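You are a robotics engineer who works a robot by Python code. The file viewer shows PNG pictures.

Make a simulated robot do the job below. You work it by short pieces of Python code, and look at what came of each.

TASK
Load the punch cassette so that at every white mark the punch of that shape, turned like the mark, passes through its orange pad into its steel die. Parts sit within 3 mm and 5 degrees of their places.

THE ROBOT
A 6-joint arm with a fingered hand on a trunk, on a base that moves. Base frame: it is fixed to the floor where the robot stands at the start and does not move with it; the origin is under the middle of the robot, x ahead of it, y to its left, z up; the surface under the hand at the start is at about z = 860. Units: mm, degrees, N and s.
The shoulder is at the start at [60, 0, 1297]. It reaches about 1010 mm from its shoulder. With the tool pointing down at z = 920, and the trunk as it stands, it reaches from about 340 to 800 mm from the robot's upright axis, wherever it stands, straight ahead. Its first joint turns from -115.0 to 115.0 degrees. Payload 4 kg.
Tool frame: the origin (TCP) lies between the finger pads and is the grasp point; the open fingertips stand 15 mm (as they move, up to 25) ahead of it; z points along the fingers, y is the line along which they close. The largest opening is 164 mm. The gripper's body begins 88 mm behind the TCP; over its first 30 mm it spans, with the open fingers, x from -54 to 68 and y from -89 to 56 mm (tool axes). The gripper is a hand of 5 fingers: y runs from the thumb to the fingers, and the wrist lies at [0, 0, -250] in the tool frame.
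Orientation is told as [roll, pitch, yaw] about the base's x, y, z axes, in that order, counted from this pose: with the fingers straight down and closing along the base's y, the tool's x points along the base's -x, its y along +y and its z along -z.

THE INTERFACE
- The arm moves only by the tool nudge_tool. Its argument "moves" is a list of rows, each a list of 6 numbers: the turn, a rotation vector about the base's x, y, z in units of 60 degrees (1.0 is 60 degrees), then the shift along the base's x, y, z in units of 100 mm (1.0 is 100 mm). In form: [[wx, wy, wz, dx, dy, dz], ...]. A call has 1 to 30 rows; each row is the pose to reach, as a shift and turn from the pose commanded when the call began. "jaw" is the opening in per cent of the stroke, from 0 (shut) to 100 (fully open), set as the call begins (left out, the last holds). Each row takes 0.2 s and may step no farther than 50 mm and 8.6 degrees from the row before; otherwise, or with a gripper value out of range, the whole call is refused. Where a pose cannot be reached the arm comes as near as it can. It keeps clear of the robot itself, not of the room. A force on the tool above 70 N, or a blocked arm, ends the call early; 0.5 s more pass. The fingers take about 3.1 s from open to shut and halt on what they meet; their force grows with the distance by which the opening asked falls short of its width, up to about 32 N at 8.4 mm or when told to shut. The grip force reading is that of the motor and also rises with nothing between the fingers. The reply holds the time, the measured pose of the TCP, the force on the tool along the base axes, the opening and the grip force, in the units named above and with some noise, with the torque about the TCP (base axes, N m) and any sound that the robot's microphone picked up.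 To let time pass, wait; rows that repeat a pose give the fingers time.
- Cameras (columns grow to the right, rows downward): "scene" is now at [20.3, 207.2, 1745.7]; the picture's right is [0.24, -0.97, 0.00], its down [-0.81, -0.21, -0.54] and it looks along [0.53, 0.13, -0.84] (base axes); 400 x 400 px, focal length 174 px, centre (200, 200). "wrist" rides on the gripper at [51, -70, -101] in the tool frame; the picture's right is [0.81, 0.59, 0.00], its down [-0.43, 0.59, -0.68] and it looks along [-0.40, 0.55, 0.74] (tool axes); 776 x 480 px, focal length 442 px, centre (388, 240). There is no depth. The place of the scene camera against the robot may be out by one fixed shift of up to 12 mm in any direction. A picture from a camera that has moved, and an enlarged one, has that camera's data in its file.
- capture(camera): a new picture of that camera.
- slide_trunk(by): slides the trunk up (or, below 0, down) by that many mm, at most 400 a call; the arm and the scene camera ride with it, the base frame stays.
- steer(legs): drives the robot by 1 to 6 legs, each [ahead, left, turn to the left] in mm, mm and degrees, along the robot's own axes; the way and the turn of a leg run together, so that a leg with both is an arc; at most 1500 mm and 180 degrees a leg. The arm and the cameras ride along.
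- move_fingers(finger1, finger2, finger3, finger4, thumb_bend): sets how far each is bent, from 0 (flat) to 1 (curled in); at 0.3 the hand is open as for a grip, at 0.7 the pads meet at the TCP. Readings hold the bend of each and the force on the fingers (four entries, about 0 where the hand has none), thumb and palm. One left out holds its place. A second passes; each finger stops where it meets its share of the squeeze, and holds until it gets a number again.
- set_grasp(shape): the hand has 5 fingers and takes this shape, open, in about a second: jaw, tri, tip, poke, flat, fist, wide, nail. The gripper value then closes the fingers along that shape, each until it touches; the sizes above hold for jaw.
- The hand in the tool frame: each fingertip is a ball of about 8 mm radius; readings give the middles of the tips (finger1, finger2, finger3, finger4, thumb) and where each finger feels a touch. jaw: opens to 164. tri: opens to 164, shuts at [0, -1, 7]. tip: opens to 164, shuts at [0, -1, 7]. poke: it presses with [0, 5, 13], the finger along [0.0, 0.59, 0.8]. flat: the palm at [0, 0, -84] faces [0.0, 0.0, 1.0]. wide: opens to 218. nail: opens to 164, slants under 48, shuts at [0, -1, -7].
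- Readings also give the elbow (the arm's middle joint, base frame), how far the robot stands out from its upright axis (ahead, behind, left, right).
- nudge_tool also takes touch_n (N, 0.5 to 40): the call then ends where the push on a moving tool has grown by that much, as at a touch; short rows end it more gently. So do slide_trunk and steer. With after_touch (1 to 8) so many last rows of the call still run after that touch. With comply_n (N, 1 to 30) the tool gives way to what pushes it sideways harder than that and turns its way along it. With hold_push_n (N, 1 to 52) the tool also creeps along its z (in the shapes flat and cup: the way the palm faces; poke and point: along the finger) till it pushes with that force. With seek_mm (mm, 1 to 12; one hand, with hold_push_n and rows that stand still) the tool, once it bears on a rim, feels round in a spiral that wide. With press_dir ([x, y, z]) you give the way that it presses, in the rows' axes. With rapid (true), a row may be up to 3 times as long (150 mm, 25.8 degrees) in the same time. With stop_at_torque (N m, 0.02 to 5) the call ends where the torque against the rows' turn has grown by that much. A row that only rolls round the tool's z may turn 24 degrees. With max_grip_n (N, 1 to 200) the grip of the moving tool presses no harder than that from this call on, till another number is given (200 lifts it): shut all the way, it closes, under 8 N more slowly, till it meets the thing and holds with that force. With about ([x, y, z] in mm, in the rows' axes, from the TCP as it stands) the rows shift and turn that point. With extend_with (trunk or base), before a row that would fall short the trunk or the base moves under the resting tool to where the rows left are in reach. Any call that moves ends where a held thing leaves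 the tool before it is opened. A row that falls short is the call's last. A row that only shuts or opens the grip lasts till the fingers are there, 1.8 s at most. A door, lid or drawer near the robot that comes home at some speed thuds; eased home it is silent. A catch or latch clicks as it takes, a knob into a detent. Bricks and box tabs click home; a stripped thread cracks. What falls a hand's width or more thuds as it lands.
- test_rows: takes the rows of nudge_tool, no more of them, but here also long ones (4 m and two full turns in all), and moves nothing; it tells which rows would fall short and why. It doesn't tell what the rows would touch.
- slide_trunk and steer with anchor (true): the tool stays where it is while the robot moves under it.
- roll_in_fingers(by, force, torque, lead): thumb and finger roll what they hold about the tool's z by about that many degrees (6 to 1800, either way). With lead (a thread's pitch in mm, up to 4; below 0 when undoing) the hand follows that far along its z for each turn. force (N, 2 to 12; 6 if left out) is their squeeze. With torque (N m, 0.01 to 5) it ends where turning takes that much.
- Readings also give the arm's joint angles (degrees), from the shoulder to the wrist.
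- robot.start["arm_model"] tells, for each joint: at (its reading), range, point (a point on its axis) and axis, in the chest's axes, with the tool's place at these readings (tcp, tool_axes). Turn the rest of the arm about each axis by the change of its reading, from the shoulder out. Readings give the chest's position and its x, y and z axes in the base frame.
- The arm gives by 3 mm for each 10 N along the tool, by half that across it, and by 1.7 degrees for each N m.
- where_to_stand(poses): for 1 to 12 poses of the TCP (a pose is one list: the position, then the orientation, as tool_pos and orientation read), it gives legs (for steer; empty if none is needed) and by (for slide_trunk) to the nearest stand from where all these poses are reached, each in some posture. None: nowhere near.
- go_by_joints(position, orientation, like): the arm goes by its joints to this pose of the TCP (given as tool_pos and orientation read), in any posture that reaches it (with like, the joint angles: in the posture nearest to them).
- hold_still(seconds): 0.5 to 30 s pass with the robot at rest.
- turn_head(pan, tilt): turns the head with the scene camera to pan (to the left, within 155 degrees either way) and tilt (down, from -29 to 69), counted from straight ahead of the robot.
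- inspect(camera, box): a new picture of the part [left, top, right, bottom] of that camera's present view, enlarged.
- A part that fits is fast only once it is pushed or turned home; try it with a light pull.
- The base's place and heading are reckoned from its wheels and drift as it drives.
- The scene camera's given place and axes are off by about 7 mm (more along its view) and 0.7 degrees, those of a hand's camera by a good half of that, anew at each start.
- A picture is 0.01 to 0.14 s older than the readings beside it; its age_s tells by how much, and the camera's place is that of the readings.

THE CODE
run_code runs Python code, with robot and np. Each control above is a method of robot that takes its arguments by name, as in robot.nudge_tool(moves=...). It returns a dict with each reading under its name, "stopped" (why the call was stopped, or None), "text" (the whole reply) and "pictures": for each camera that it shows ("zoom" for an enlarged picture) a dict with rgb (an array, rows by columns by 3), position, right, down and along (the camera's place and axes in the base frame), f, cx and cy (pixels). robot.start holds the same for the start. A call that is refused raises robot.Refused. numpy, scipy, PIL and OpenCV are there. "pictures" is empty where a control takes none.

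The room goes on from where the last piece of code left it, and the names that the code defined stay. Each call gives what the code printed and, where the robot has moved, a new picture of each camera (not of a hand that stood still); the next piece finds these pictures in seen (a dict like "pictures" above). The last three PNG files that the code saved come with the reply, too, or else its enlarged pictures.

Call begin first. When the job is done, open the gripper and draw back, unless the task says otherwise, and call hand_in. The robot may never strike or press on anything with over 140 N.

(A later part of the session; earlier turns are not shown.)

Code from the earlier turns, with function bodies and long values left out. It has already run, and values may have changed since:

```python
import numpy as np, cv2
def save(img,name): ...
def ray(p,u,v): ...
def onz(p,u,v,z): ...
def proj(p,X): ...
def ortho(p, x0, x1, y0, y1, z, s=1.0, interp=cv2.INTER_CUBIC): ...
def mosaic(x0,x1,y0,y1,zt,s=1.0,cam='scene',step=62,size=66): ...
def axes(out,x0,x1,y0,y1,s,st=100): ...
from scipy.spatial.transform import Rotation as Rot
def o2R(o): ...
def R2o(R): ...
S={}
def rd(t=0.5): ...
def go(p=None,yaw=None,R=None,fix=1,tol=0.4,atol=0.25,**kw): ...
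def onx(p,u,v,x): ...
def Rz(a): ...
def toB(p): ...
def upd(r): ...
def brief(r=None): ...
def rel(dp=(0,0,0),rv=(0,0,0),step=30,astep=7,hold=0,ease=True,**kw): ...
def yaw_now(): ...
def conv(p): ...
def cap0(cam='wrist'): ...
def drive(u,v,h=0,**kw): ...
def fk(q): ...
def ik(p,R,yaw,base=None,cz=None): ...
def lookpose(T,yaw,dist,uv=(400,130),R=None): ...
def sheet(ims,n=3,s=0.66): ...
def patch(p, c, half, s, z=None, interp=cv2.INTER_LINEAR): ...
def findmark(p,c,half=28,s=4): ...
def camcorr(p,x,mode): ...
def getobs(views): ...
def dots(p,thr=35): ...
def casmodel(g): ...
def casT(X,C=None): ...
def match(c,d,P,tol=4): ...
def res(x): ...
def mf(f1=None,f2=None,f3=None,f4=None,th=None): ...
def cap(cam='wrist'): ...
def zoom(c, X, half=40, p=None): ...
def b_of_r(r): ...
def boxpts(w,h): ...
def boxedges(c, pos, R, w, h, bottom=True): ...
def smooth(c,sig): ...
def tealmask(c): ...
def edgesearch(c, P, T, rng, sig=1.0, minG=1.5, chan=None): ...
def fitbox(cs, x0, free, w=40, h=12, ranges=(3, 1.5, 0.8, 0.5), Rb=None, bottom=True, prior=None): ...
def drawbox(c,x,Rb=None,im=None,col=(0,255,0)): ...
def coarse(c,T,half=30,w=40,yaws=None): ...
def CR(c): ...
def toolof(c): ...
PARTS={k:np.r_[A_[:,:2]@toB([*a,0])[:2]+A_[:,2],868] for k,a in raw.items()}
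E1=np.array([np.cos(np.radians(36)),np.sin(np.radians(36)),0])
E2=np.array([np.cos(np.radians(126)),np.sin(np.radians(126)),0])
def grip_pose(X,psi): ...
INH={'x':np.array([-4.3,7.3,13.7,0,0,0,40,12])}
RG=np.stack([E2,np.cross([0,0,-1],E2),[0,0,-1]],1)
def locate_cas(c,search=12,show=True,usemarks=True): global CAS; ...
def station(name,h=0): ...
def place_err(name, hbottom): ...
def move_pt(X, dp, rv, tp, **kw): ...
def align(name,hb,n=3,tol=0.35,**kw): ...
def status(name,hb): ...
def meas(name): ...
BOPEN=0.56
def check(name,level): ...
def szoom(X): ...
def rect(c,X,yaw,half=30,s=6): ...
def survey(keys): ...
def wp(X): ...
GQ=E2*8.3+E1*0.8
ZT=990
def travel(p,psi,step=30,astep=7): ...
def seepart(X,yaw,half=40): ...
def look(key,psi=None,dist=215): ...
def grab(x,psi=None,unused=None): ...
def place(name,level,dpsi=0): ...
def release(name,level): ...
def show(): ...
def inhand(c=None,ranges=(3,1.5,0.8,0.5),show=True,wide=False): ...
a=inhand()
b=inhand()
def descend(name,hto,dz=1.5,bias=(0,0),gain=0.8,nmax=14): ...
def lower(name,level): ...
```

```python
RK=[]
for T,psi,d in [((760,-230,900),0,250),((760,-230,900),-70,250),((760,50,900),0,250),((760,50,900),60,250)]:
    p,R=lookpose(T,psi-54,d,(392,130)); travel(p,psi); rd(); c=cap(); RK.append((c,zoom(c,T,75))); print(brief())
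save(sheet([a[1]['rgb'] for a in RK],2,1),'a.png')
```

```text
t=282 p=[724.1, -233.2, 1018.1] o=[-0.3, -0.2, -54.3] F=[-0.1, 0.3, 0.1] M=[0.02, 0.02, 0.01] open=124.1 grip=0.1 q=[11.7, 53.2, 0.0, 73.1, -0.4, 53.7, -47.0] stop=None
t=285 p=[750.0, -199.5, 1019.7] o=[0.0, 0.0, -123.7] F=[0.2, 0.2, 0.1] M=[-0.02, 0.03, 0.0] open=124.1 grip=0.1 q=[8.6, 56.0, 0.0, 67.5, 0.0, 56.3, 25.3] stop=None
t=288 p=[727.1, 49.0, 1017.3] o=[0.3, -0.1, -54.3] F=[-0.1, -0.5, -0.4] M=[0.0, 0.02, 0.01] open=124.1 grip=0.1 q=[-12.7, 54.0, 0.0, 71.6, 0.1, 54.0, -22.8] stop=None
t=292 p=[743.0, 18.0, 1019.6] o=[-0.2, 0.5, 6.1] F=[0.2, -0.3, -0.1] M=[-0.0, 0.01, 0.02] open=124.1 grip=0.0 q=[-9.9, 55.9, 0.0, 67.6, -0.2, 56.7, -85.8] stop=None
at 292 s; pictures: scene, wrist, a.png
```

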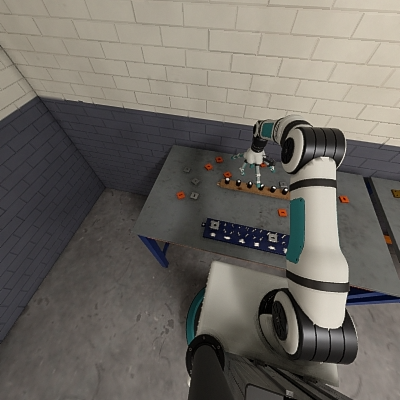

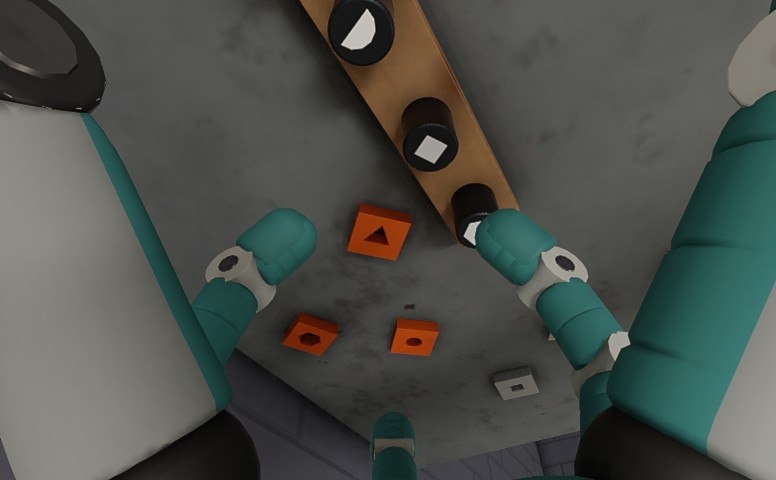

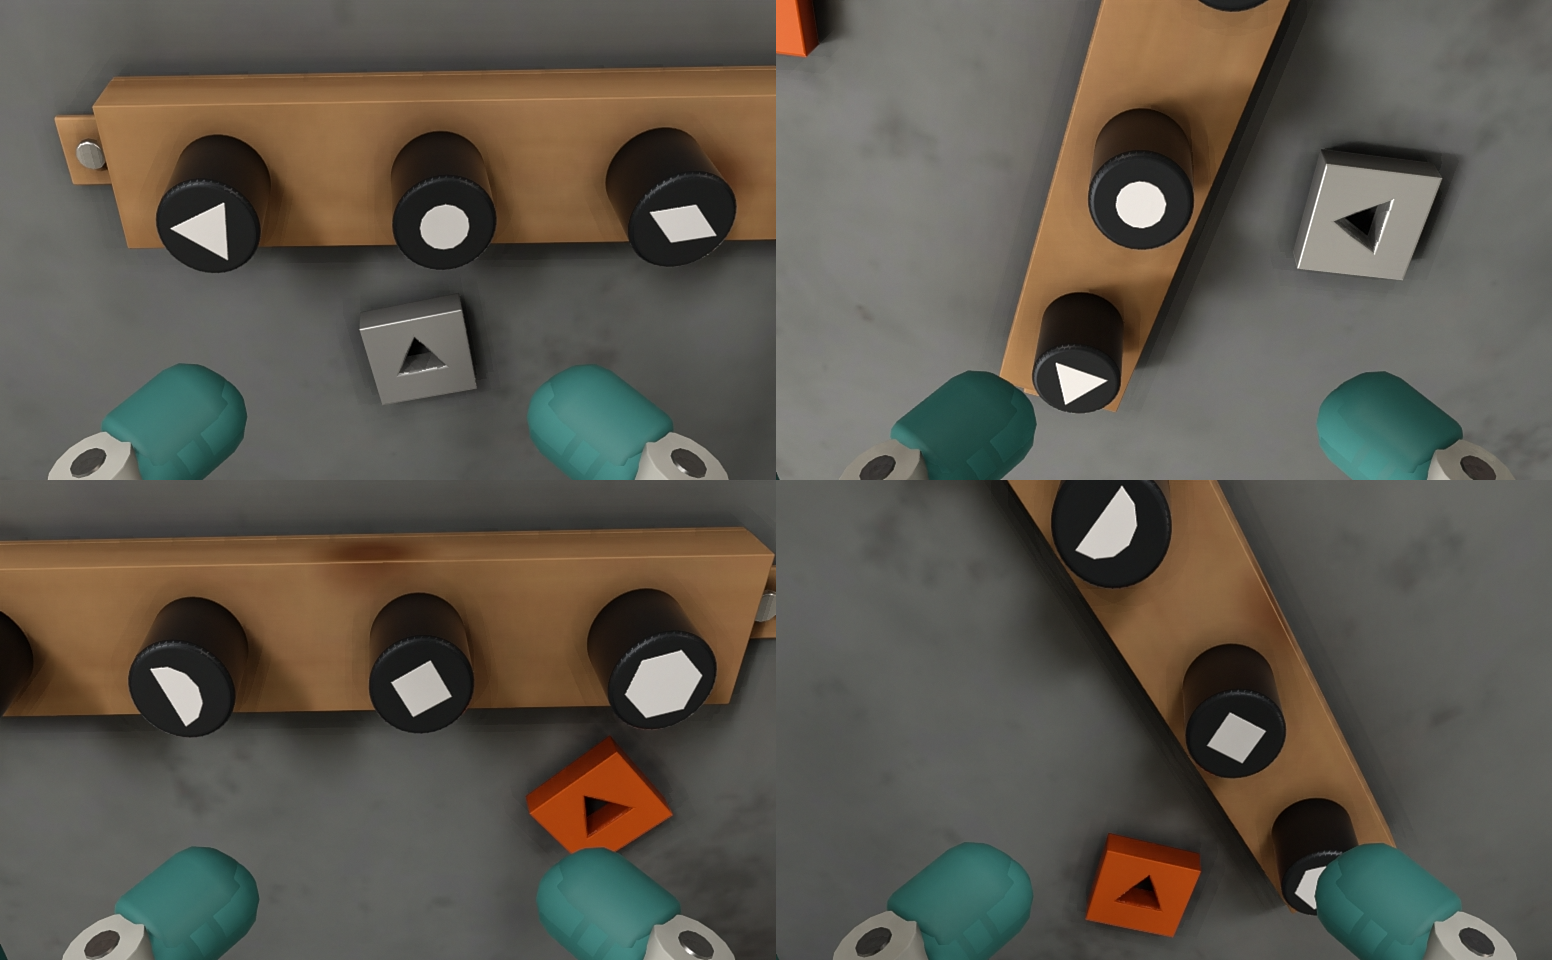

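```python
def tri(obs):
    A=np.zeros((3,3)); b=np.zeros(3)
    for c,u,v in obs:
        o,d=ray(c,u,v); M=np.eye(3)-np.outer(d,d); A+=M; b+=M@o
    return np.linalg.solve(A,b)
Z=[a[1] for a in RK]
Pc=tri([(Z[0],444.5,227),(Z[1],365,204)]); print('circle top',Pc)
print('tri top',tri([(Z[0],208,231),(Z[1],301,383)]))
Ps=tri([(Z[2],421.5,208.5),(Z[3],460,258)]); print('square top',Ps)
print('rack corner',tri([(Z[0],128,248),(Z[1],340,412)]))
for z in (882,886):
    print(z,[onz(Z[0],*uv,z).round(1) for uv in ((94,106),(128,248),(770,95),(770,239))],[onz(Z[2],*uv,z).round(1) for uv in ((773,74),(729,223))])
print('bottom',onz(Z[0],112,77,858),onz(Z[2],745,47,858))
print('dia',np.linalg.norm(onz(Z[0],392,222,Pc[2])-onz(Z[0],496,222,Pc[2])))
print('others',onz(Z[0],683,223,Pc[2]),onz(Z[2],180,213,Ps[2]),onz(Z[2],664,204,Ps[2]))
print('tri die',onz(Z[0],420,357,869),'tri pad',onz(Z[3],368,414,869))
c=RK[3][0]; print('wall',onz(c,235,352,858),onz(c,370,455,858))
```

```text
circle top [ 746.74611391 -214.16035291  914.40676536]
tri top [ 748.25303304 -282.47627742  915.39871676]
square top [741.03129064  58.66861555 914.45301582]
rack corner [ 772.72157526 -318.19401247  882.78007624]
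882 [array([ 725.4, -319.1,  882. ]), array([ 773.5, -318.7,  882. ]), array([ 720.6, -117.8,  882. ]), array([ 768.1, -101.4,  882. ])] [array([715.3, 161.7, 882. ]), array([763.1, 163.5, 882. ])]
886 [array([ 723.9, -317.7,  886. ]), array([ 771.2, -317.3,  886. ]), array([ 719.1, -119.7,  886. ]), array([ 765.8, -103.7,  886. ])] [array([713.9, 159.7, 886. ]), array([761. , 161.5, 886. ])]
bottom [ 725.12979972 -319.65323681  858.        ] [715.20998271 161.67845323 858.        ]
dia 29.828233310608457
others [ 745.11399658 -146.06903966  914.40676536] [743.26009114  -9.67616799 914.45301582] [739.84677681 127.33396689 914.45301582]
tri die [ 829.41623734 -215.92699755  869.        ] tri pad [816.30267173 133.06676413 869.        ]
wall [1032.33282108  206.01031875  858.        ] [1043.12569708  496.20110439  858.        ]
at 292 s; pictures: none, as the robot has not moved
```

```python
PARTS['die_tri']=np.array([829,-216,868.]); PARTS['pad_tri']=np.array([816,133,868.])
def grab(x,psi=None,unused=None):
    psi=x[5] if psi is None else psi; off=psi-x[5]
    R=o2R([0,0,psi-54]); p=x[:3]-R@(GQ+[0,0,40])
    q,m=ik(p-[0,0,35],R,psi-54)
    if m<1: raise RuntimeError('out of reach %s %s'%(q.round(),m))
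    go([p[0],p[1],S['p'][2]],yaw=psi-54,fix=0,step=20)
    if unused: mf(**unused)
    r=go(p,yaw=psi-54,fix=0,step=15,hold=2,touch_n=8)
    if r['stopped']: raise RuntimeError(r['stopped'])
    for zt in (14,10,10):
        x,q,c=seepart(x[:3],x[5]); tp,tR=toolof(c)
        if q<0.5: raise RuntimeError('lost part')
        Rt=o2R([0,0,x[5]+off-54]); rv=Rot.from_matrix(Rt@tR.T).as_rotvec(degrees=True); d=x[:3]-Rt@(GQ+[0,0,zt])-tp
        if np.linalg.norm(d[:2])<0.5 and abs(d[2])<2 and abs(rv[2])<0.5: break
        r=rel(d,rv,step=8,hold=2,touch_n=8)
        if r['stopped']: raise RuntimeError(r['stopped'])
    r=rel([0,0,-9],step=1,ease=False,touch_n=2.5)
    x,q,c=seepart(x[:3],x[5]); tp,tR=toolof(c); L=tR.T@(x[:3]-tp)
    print('touch',bool(r['stopped']),'e1 %.2f e2 %.2f z %.2f'%(L@E1,L@E2,L[2]),S['r']['finger forces'])
    if not r['stopped'] or L[2]>8.5: raise RuntimeError('no table touch')
    mf(f2=0.66,f4=0.66); rd(0.5); print('shut',S['r']['finger forces'],S['F'].round(1),S['r']['bend'])
    mf(f2=0.8,f4=0.8); rd(0.5); print('shut',S['r']['finger forces'],S['F'].round(1),S['r']['bend'])
    rel([0,0,15],step=2,ease=False,hold=2)
    INH['x']=np.array([*(E2*5.5+E1*1+[0,0,14]),0,0,0,40,12]); inhand(ranges=(4,2,1,0.5),wide=True); print(S['r']['fingertips'][1],S['r']['fingertips'][3],S['r'].get('touch'))
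    if INH['q']<0.5 or INH['x'][2]>16.5: raise RuntimeError('bad hold')
x=look('pad_half'); rc=INH['rect']; grab(x,unused=dict(f3=0.27))
save(np.hstack([rc,INH['im']]),'a.png')
```

```text
look pad_half [ 617.7 -209.7  869.7   13.4] off [ 0.4 -0.4] score 180 q 1.00
touch True e1 1.26 e2 7.77 z 6.76 [0.1, 0.3, 0.0, 0.3, 0.0, 0.0]
shut [0.0, 8.0, 0.1, 12.6, 0.0, 0.0] [ 1.3 -0.  11. ] [0.0, 0.59, 0.27, 0.59, 0.0]
shut [0.0, 11.0, 0.0, 14.6, 0.0, 0.0] [ 2.2 -0.7 10.6] [0.0, 0.59, 0.27, 0.59, 0.0]
in hand e1 0.97 e2 4.79 z 13.06 [0.0, -0.8, 0.0] q 0.84 ff [0.0, 7.4, 0.1, 7.4, 0.0, 0.1] F [ 0.4  0.1 -0.5]
[16.7, 19.7, 11.9] [-24.4, -11.1, 11.5] [None, [13.5, 16.4, 12.5], None, [-18.6, -7.5, 11.5], None]
at 311 s; pictures: scene, wrist, a.png
```

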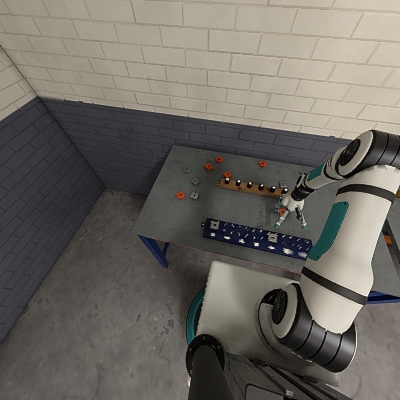

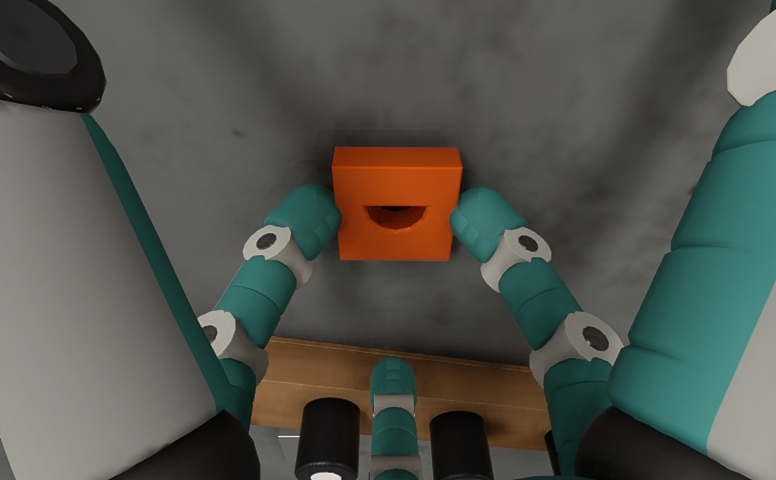

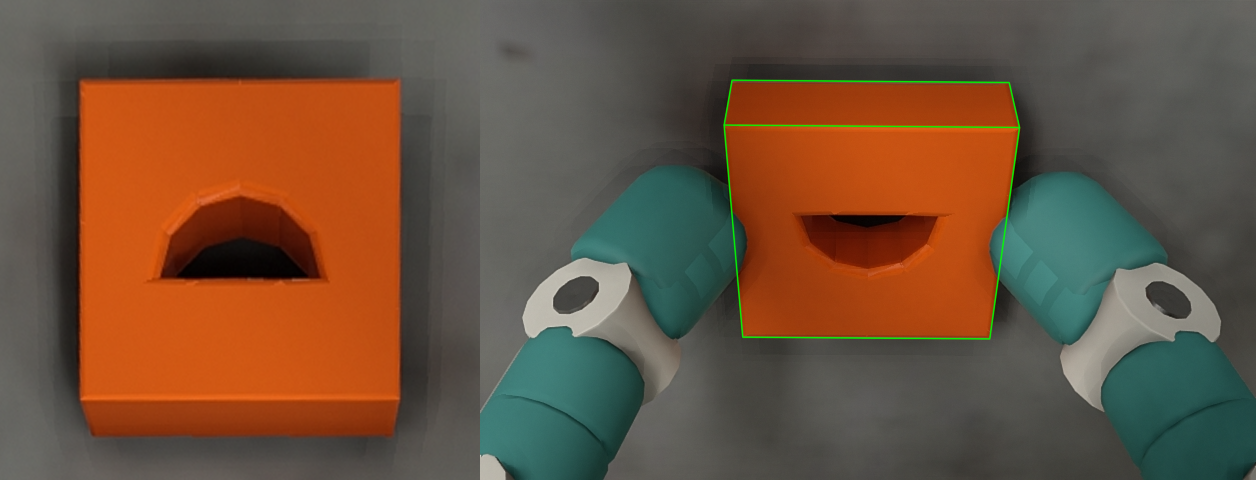

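```python
place('half',2); mf(f3=0); show()
```

```text
cas [443.36 -83.23 872.36   1.26] n 13 marks 3 rms 0.33 vote 12.0/3.7 
in hand e1 0.99 e2 4.64 z 13.14 [-0.2, -0.8, -0.0] q 0.85 ff [0.0, 7.3, 0.1, 7.3, 0.1, 0.1] F [ 0.1  0.3 -0.4]
  bottom [0.54, 1.63, 24.41] rv [0.1, 0.7, 0.1] pitch -0.9 z 13.2 F [0.4, 0.2, -0.4] q 0.84 
  bottom [-0.2, -0.25, 22.26] rv [0.1, 0.2, 0.1] pitch -0.9 z 13.3 F [-0.0, -0.4, 0.4] q 0.84 
  bottom [-0.15, 0.19, 20.59] rv [0.1, 0.3, 0.1] pitch -0.9 z 13.3 F [0.1, 0.1, -0.3] q 0.84 
  bottom [-0.31, 0.62, 19.5] rv [0.1, 0.2, 0.1] pitch -0.9 z 13.3 F [0.3, 0.2, -0.1] q 0.84 
  bottom [-0.05, -0.04, 19.7] rv [0.1, 0.2, 0.1] pitch -0.9 z 13.3 F [-0.1, 0.1, -0.1] q 0.84 
  bottom [0.01, -0.44, 17.37] rv [0.1, 0.2, 0.1] pitch -0.9 z 13.2 F [0.0, 0.1, -0.2] q 0.84 
  bottom [-0.19, -0.13, 15.71] rv [0.2, 0.2, 0.1] pitch -0.9 z 13.2 F [-0.0, 0.3, -0.4] q 0.84 
  bottom [-0.11, -0.18, 14.32] rv [0.2, 0.1, 0.1] pitch -0.8 z 13.0 F [-0.1, 0.1, -0.5] q 0.84 
  bottom [0.01, 0.26, 13.36] rv [0.1, 0.2, 0.2] pitch -0.9 z 13.2 F [0.3, -0.4, -0.1] q 0.83 
  bottom [0.12, -0.05, 12.75] rv [0.3, 0.5, 0.2] pitch -1.1 z 13.1 F [-0.0, 0.0, -0.1] q 0.84 
cas [442.41 -81.5  872.67   1.37] n 26 marks 0 rms 0.26 vote 19.6/1.1 
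seat half 2 [-0.26  0.03  1.33] [-0.3 -0.2 -0.1] q 1.00
at 332 s; pictures: scene, wrist, a.png
```

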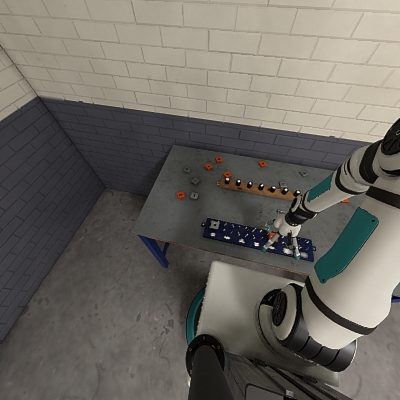

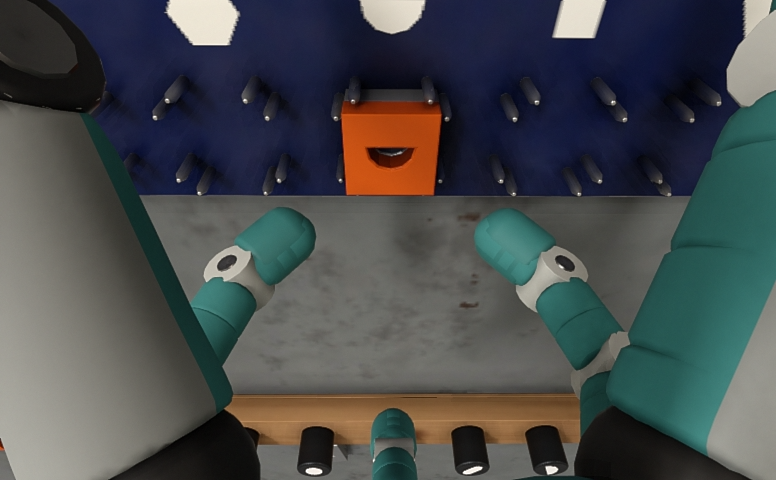

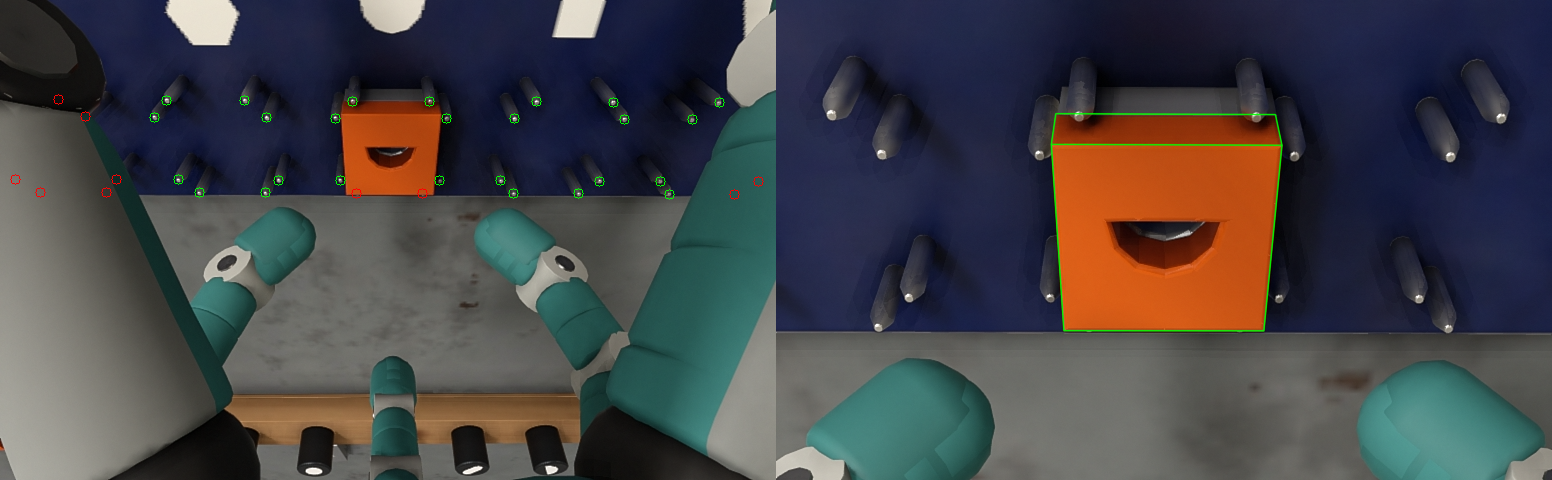

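```python
def stow():
    b=S['base']; travel([b[0]+470,b[1],ZT+10],0)
stow(); drive(35,110); print(S['base'])
x=look('die_oblong'); rc=INH['rect']; grab(x)
save(np.hstack([rc,INH['im']]),'a.png')
```

```text
[ 30.65351473 109.76872066   0.7       ]
look die_oblong [605.8 296.5 869.5  85. ] off [ 1.8 -6.1] score 178 q 1.00
touch True e1 0.86 e2 10.28 z 6.74 [0.1, 0.5, 0.0, 0.3, 0.0, 0.1]
shut [0.1, 13.1, 0.0, 8.7, 0.0, 0.0] [-0.4  1.9 11.8] [0.0, 0.59, 0.09, 0.59, 0.0]
shut [0.0, 16.8, 0.0, 8.9, 0.1, 0.0] [-1.4  3.1 12.2] [0.0, 0.59, 0.09, 0.59, 0.0]
in hand e1 1.24 e2 6.37 z 14.34 [-1.6, 0.3, -0.2] q 0.83 ff [0.0, 6.6, 0.0, 6.6, 0.0, 0.0] F [ 0.1 -0.2 -1.1]
[17.3, 20.0, 13.2] [-23.6, -10.7, 13.0] [None, [13.2, 15.8, 12.9], None, [-18.7, -7.3, 13.4], None]
at 355 s; pictures: scene, wrist, a.png
```

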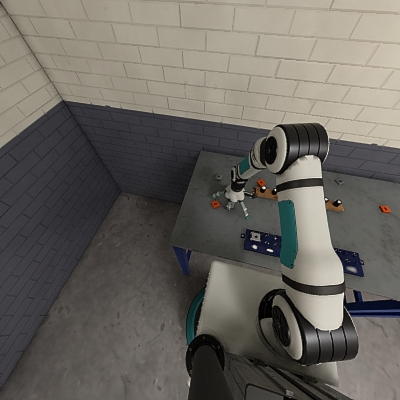

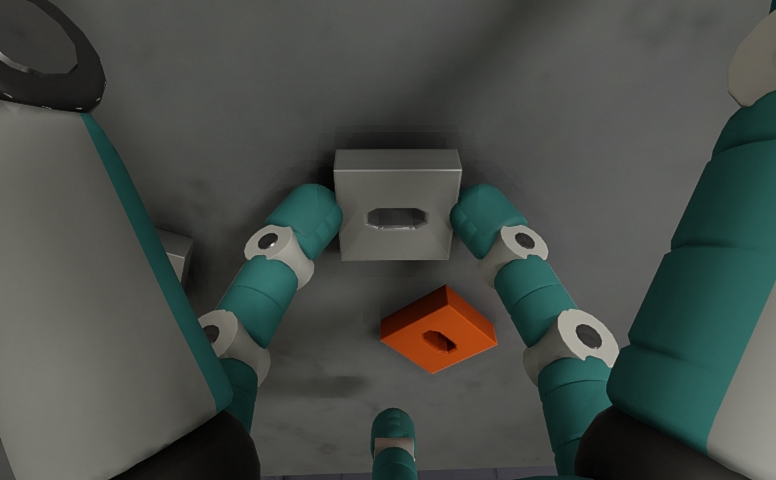

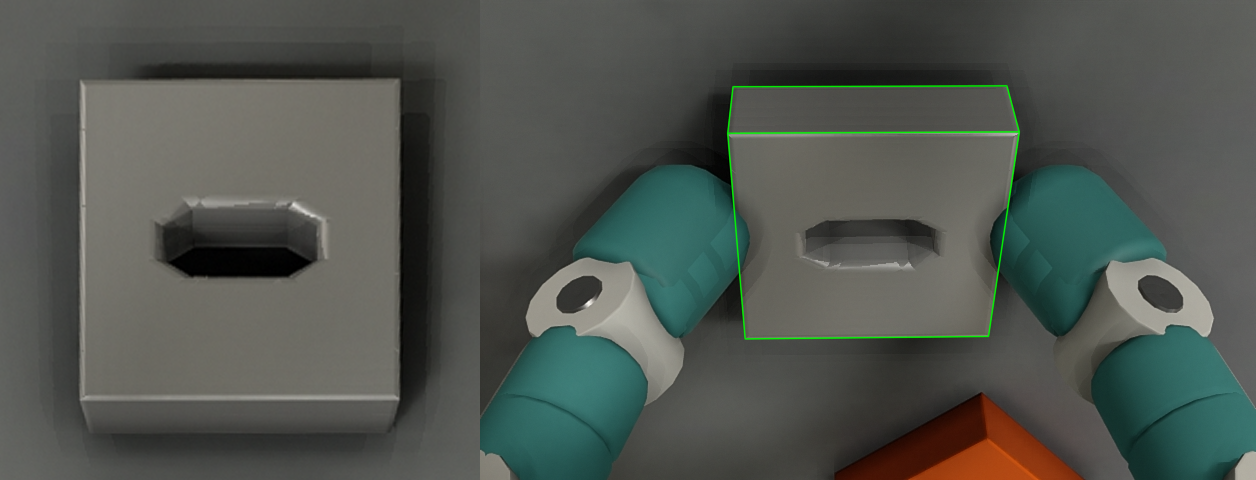

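```python
place('oblong',1); show()
```

```text
cas [444.54 -84.3  872.55   1.51] n 13 marks 3 rms 0.35 vote 12.1/3.9 
in hand e1 1.20 e2 6.33 z 14.48 [-1.8, 1.5, -0.3] q 0.83 ff [0.0, 6.6, 0.0, 6.6, 0.1, 0.0] F [ 0.1 -0.  -1.5]
  bottom [0.13, 0.39, 26.04] rv [-0.0, -0.3, -0.0] pitch 1.7 z 14.5 F [-0.1, 0.2, -1.3] q 0.82 
  bottom [0.77, 0.97, 21.76] rv [0.2, -0.3, -0.0] pitch 1.7 z 14.5 F [0.2, -0.2, -1.7] q 0.83 
  bottom [0.26, -0.92, 19.48] rv [0.2, -0.4, -0.1] pitch 1.7 z 14.5 F [0.0, 0.1, -1.1] q 0.83 
  bottom [0.17, -0.58, 19.43] rv [0.2, -0.4, -0.1] pitch 1.7 z 14.5 F [-0.1, 0.1, -1.2] q 0.83 
  bottom [-0.07, -0.17, 17.69] rv [0.1, -0.4, -0.1] pitch 1.8 z 14.5 F [-0.0, 0.0, -1.2] q 0.83 
  bottom [-0.1, 0.18, 16.72] rv [0.2, -0.3, -0.0] pitch 1.8 z 14.4 F [0.2, -0.2, -1.6] q 0.83 
  bottom [-0.12, 0.45, 14.55] rv [0.1, -0.4, -0.1] pitch 1.8 z 14.4 F [0.0, 0.0, -1.5] q 0.82 
  bottom [0.07, -0.17, 13.39] rv [0.0, -0.5, -0.0] pitch 1.8 z 14.5 F [-0.4, 0.2, -1.8] q 0.82 
  bottom [0.09, -0.18, 13.4] rv [0.0, -0.5, -0.0] pitch 1.8 z 14.5 F [-0.4, 0.2, -1.8] q 0.83 
  bottom [-0.23, 0.61, 10.71] rv [-0.1, -0.4, 0.1] pitch 1.8 z 14.4 F [0.1, -0.7, -0.7] q 0.82 
  bottom [-0.69, -0.13, 6.55] rv [-0.1, 0.5, 0.2] pitch 0.9 z 14.5 F [0.5, 0.4, -1.8] q 0.82 
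  bottom [0.28, -0.17, 2.44] rv [0.0, 0.4, 0.2] pitch 0.9 z 14.6 F [-0.4, 0.8, -1.2] q 0.79 
  bottom [0.15, 0.26, 1.12] rv [-0.0, -0.2, 0.1] pitch 1.6 z 14.6 F [-0.4, -0.4, -1.0] q 0.78 
  bottom [0.19, 0.02, 0.65] rv [0.3, 0.6, 0.3] pitch 0.7 z 14.4 F [0.1, -0.7, 0.1] q 0.78 
cas [445.32 -84.62 872.89   1.58] n 24 marks 1 rms 0.29 vote 22.8/2.0 
seat oblong 1 [-0.    0.13  1.3 ] [-0.3 -0.5 -0.2] q 0.99
at 379 s; pictures: scene, wrist, a.png
```

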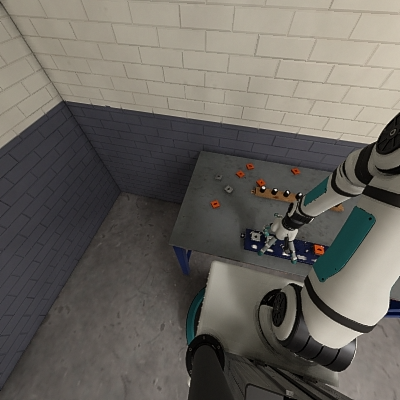

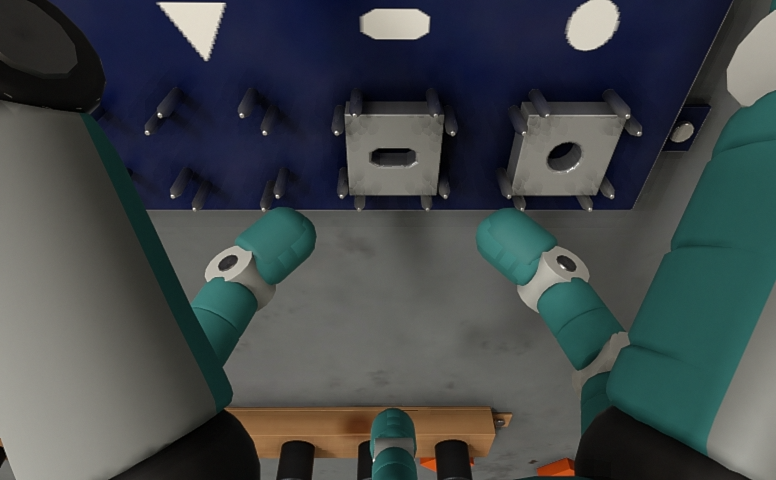

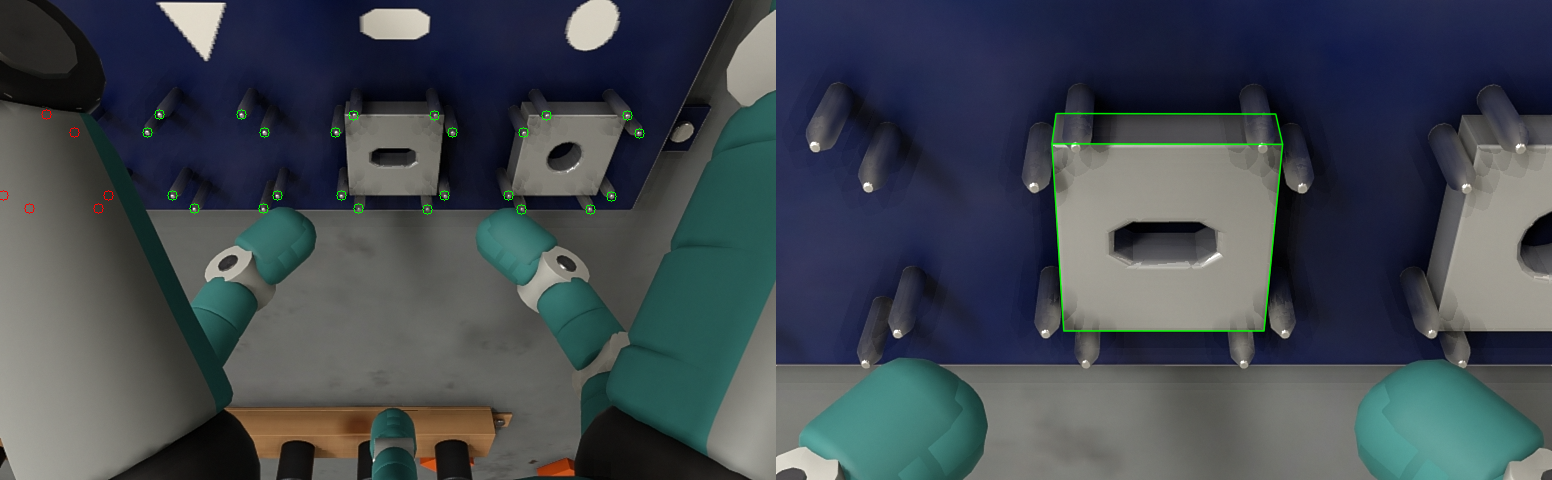

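```python
def grab(x,psi=None,unused=None):
    psi=x[5] if psi is None else psi; off=psi-x[5]
    R=o2R([0,0,psi-54]); p=x[:3]-R@(GQ+[0,0,40])
    q,m=ik(p-[0,0,35],R,psi-54)
    if m<1: raise RuntimeError('out of reach %s %s'%(q.round(),m))
    if unused: mf(**unused)
    go([p[0],p[1],S['p'][2]],yaw=psi-54,fix=0,step=20)
    r=go(p,yaw=psi-54,fix=0,step=15,hold=2,touch_n=8)
    if r['stopped']: raise RuntimeError(r['stopped'])
    for zt in (14,9.5,9,9):
        x,q,c=seepart(x[:3],x[5]); tp,tR=toolof(c)
        if q<0.5: raise RuntimeError('lost part')
        Rt=o2R([0,0,x[5]+off-54]); rv=Rot.from_matrix(Rt@tR.T).as_rotvec(degrees=True); d=x[:3]-Rt@(GQ+[0,0,zt])-tp
        if np.linalg.norm(d[:2])<0.5 and abs(d[2])<1.5 and abs(rv[2])<0.5: break
        r=rel(d,rv,step=8,hold=2,touch_n=8)
        if r['stopped']: raise RuntimeError(r['stopped'])
    for it in range(3):
        r=rel([0,0,-7],step=1,ease=False,touch_n=2.5)
        x,q,c=seepart(x[:3],x[5]); tp,tR=toolof(c); L=tR.T@(x[:3]-tp)
        print('touch',bool(r['stopped']),'e1 %.2f e2 %.2f z %.2f'%(L@E1,L@E2,L[2]),S['r']['finger forces'])
        if not r['stopped'] or L[2]>8.5: raise RuntimeError('no table touch')
        e=L-GQ; e[2]=0
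        if it==2 or (abs(e@E2)<0.9 and abs(e@E1)<1.3): break
        rel(tR@e+[0,0,2],hold=1)
    mf(f2=0.66,f4=0.66); rd(0.5)
    mf(f2=0.8,f4=0.8); rd(0.5); print('shut',S['r']['finger forces'],S['F'].round(1),S['r']['bend'])
    rel([0,0,15],step=2,ease=False,hold=2)
    INH['x']=np.array([*(E2*5.5+E1*1+[0,0,14]),0,0,0,40,12]); inhand(ranges=(4,2,1,0.5),wide=True); print(S['r']['fingertips'][1],S['r']['fingertips'][3],S['r'].get('touch'))
    ff=S['r']['finger forces']
    if INH['q']<0.5 or INH['x'][2]>16.5 or min(ff[1],ff[3])<4.5: raise RuntimeError('bad hold')
x=look('pad_oblong'); rc=INH['rect']; grab(x); place('oblong',2)
save(np.hstack([rc,INH['im']]),'a.png')
```

```text
look pad_oblong [588.2 378.1 869.2  37.2] off [ 1.1 -3.3] score 180 q 1.00
touch True e1 1.01 e2 8.02 z 6.65 [0.0, 1.1, 0.0, 0.1, 0.0, 0.0]
shut [0.1, 14.4, 0.0, 10.9, 0.0, 0.1] [ 2.  -1.  11.8] [0.0, 0.58, 0.09, 0.61, 0.0]
in hand e1 6.19 e2 3.34 z 12.94 [-2.7, -0.8, -4.5] q 0.84 ff [0.0, 5.4, 0.0, 5.3, 0.0, 0.1] F [ 0. -0.  0.]
[20.8, 24.5, 12.1] [-19.1, -9.6, 11.2] [None, [15.9, 19.4, 12.7], None, [-13.4, -6.1, 12.1], None]
cas [446.34 -83.98 872.8    1.56] n 16 marks 3 rms 0.39 vote 16.0/5.6 
in hand e1 6.20 e2 3.39 z 13.27 [-2.8, -1.1, -4.6] q 0.86 ff [0.0, 5.4, 0.0, 5.4, 0.0, 0.0] F [ 0.2  0.  -0.1]
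  bottom [0.79, -1.02, 26.33] rv [0.1, 0.1, -0.5] pitch -1.2 z 13.3 F [-0.0, 0.1, -0.2] q 0.84 
  bottom [-0.05, -0.33, 21.76] rv [-0.1, 0.1, -0.5] pitch -1.2 z 13.3 F [0.4, 0.0, -0.0] q 0.84 
  bottom [0.22, -0.89, 19.75] rv [0.1, 0.1, -0.4] pitch -1.2 z 13.2 F [-0.1, -0.1, -0.5] q 0.84 
  bottom [-0.11, 0.43, 18.92] rv [0.0, 0.1, -0.4] pitch -1.2 z 13.3 F [-0.0, 0.1, 0.2] q 0.84 
  bottom [-0.17, -0.43, 17.41] rv [0.1, -0.0, -0.3] pitch -1.0 z 13.1 F [-0.1, 0.5, 0.6] q 0.84 
  bottom [-1.39, -0.51, 17.3] rv [0.3, -1.2, 0.0] pitch 0.1 z 12.5 F [0.8, -0.5, 0.5] q 0.84 
  bottom [-0.03, 0.19, 16.78] rv [0.2, 0.0, -0.1] pitch -1.1 z 13.2 F [0.3, 0.2, -1.0] q 0.84 
  bottom [-0.52, 0.33, 15.62] rv [0.5, -0.4, 0.1] pitch -0.7 z 12.6 F [-0.2, -0.0, -0.5] q 0.84 
  bottom [0.14, 0.07, 12.86] rv [0.4, 0.4, 0.2] pitch -1.7 z 12.9 F [-0.9, -0.3, 0.5] q 0.84 
  bottom [0.08, 0.16, 12.97] rv [0.3, 0.4, 0.2] pitch -1.6 z 12.7 F [-0.9, -0.6, 1.3] q 0.84 
cas [444.44 -85.19 872.18   1.55] n 24 marks 0 rms 0.31 vote 23.4/2.3 
seat oblong 2 [-0.13  0.04  1.32] [-0.5 -0.2 -0.3] q 1.00
at 420 s; pictures: scene, wrist, a.png
```

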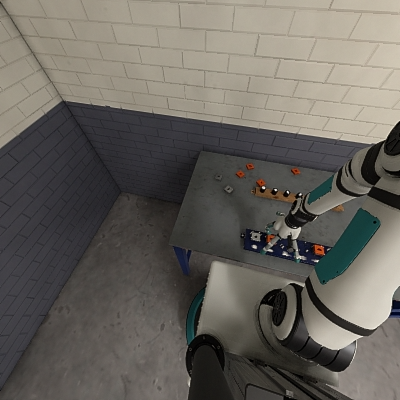

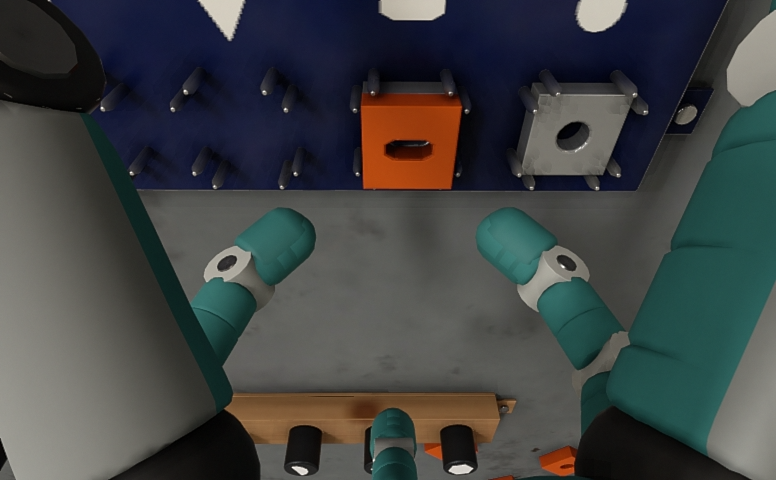

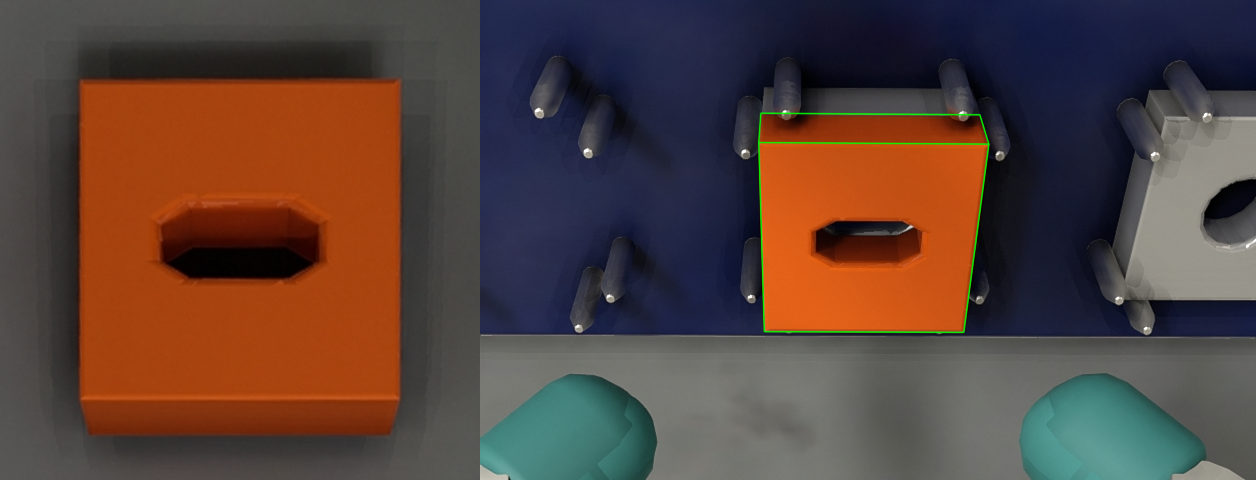

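```python
def recentre():
    if abs(INH['x'][:3]@E1-1)>2.5:
        rel([0,0,-3],step=2,hold=1); mf(f2=0.8,f4=0.8); rd(0.5); INH['x']=np.array([*(E2*5.5+E1*1+[0,0,14]),0,0,0,40,12]); inhand(wide=True)
        ff=S['r']['finger forces']
        if INH['q']<0.5 or INH['x'][2]>16.5 or min(ff[1],ff[3])<4.5: raise RuntimeError('bad hold')
x=look('die_diamond'); rc=INH['rect']; grab(x); recentre(); place('diamond',1)
save(np.hstack([rc,INH['im']]),'a.png')
```

```text
look die_diamond [714.4 321.8 869.9 -27.8] off [-0.9 -2.8] score 180 q 0.99
touch True e1 1.04 e2 7.63 z 6.58 [0.0, 0.5, 0.0, 1.0, 0.1, 0.0]
shut [0.0, 4.8, 0.0, 5.2, 0.0, 0.0] [-0.6  0.6  9.9] [0.0, 0.57, 0.09, 0.57, 0.0]
in hand e1 2.30 e2 7.85 z 14.04 [-0.4, -0.3, -0.2] q 1.00 ff [0.0, 0.0, 0.0, 0.0, 0.1, 0.1] F [ 0.4 -0.  -1.1]
[20.5, 24.8, 13.4] [-29.1, -10.6, 12.9] None
Traceback (most recent call last):
  File "code48", line 7, in <module>
    x=look('die_diamond'); rc=INH['rect']; grab(x); recentre(); place('diamond',1)
                                           ~~~~^^^
  File "code47", line 31, in grab
    if INH['q']<0.5 or INH['x'][2]>16.5 or min(ff[1],ff[3])<4.5: raise RuntimeError('bad hold')
                                                                 ^^^^^^^^^^^^^^^^^^^^^^^^^^^^^^
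RuntimeError: bad hold
at 440 s; pictures: scene, wrist, 787_zoom.png, 791_zoom.png, 798_zoom.png
```

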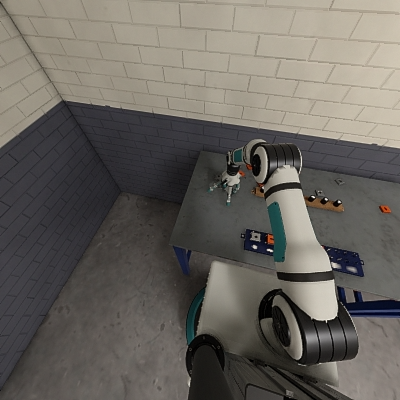

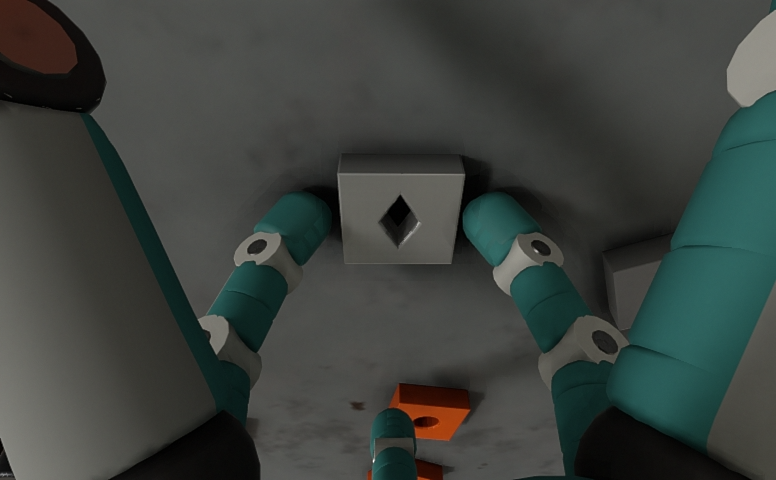

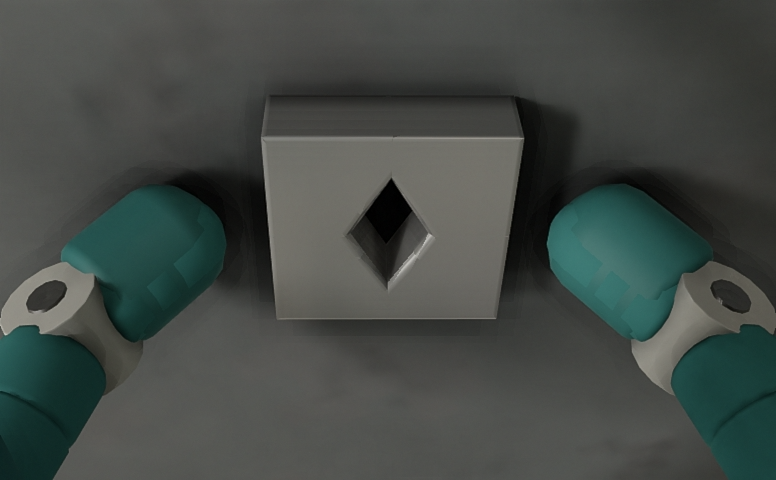

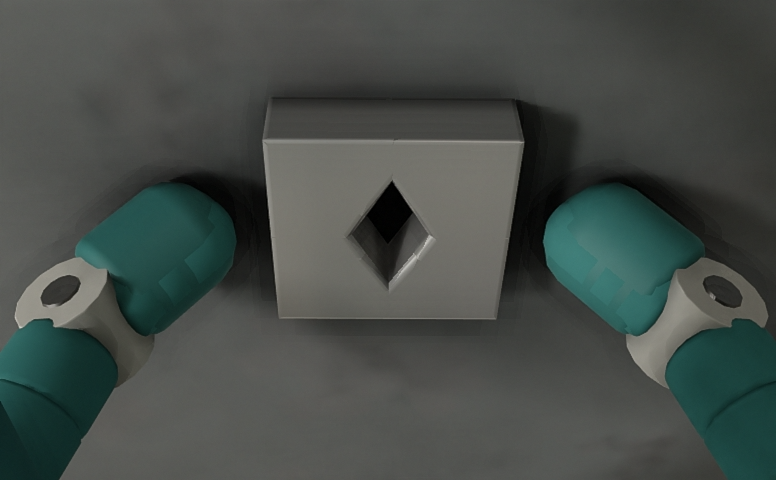

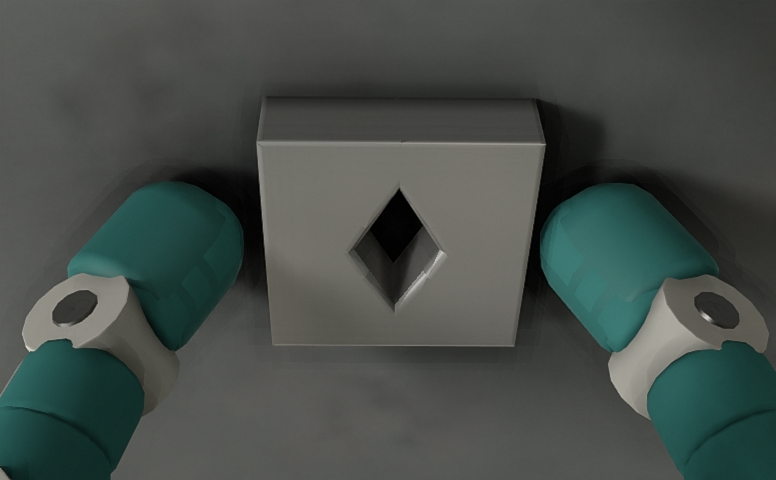

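```python
def pinch(x,off=0):
    for it in range(6):
        x,q,c=seepart(x[:3],x[5]); tp,tR=toolof(c); L=tR.T@(x[:3]-tp)
        if q<0.5: raise RuntimeError('lost part')
        Rt=o2R([0,0,x[5]+off-54]); rv=Rot.from_matrix(Rt@tR.T).as_rotvec(degrees=True)
        zt=13 if L[2]>20 else 7.8
        d=x[:3]-Rt@(GQ+[0,0,zt])-tp; e=L-GQ; ff=S['r']['finger forces']
        if abs(e@E2)<0.7 and abs(e@E1)<1.2 and 7.0<L[2]<8.6 and abs(rv[2])<0.7 and max(ff)<0.4: break
        if it==5: break
        r=rel(d,rv,step=8,hold=2,touch_n=8)
        if r['stopped']: raise RuntimeError(r['stopped'])
    print('pre e1 %.2f e2 %.2f z %.2f'%(L@E1,L@E2,L[2]),ff,it)
    mf(f2=0.66,f4=0.66); rd(0.5); print('light',S['r']['finger forces'],S['F'].round(1),S['r']['bend'])
    if S['F'][2]<8: rel([0,0,-4],step=1,ease=False,touch_n=max(2,10-S['F'][2]))
    mf(f2=0.8,f4=0.8); rd(0.5); print('shut',S['r']['finger forces'],S['F'].round(1),S['r']['bend'])
    r=rel([0,0,15],step=2,ease=False,hold=2)
    if r['stopped']: print(r['stopped'])
    INH['x']=np.array([*(E2*5.5+E1*1+[0,0,14]),0,0,0,40,12]); inhand(ranges=(4,2,1,0.5),wide=True); print(S['r']['fingertips'][1],S['r']['fingertips'][3],S['r'].get('touch'))
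    ff=S['r']['finger forces']
    if INH['q']<0.5 or INH['x'][2]>16.5 or min(ff[1],ff[3])<4.5: raise RuntimeError('bad hold')
def grab(x,psi=None,unused=None):
    psi=x[5] if psi is None else psi; off=psi-x[5]
    R=o2R([0,0,psi-54]); p=x[:3]-R@(GQ+[0,0,40])
    q,m=ik(p-[0,0,35],R,psi-54)
    if m<1: raise RuntimeError('out of reach %s %s'%(q.round(),m))
    if unused: mf(**unused)
    go([p[0],p[1],S['p'][2]],yaw=psi-54,fix=0,step=20)
    r=go(p,yaw=psi-54,fix=0,step=15,hold=2,touch_n=8)
    if r['stopped']: raise RuntimeError(r['stopped'])
    pinch(x,off)
mf(f2=BOPEN,f4=BOPEN); pinch(x); save(INH['im'],'a.png')
```

```text
pre e1 1.17 e2 8.94 z 7.27 [0.0, 0.0, 0.1, 0.0, 0.0, 0.0] 1
light [0.0, 8.0, 0.0, 9.5, 0.0, 0.0] [ 1.1 -1.3  8.7] [0.0, 0.59, 0.09, 0.59, 0.0]
shut [0.0, 10.3, 0.0, 11.5, 0.0, 0.0] [ 1.9 -1.9  9.4] [0.0, 0.59, 0.09, 0.59, 0.0]
in hand e1 0.72 e2 5.74 z 12.84 [-0.5, 0.3, 0.1] q 0.82 ff [0.1, 7.2, 0.0, 7.2, 0.0, 0.1] F [-0.1 -0.2 -1.6]
[17.2, 18.8, 12.4] [-24.1, -10.4, 12.4] [None, [12.7, 15.9, 12.1], None, [-20.0, -6.8, 12.2], None]
at 447 s; pictures: scene, wrist, a.png
```

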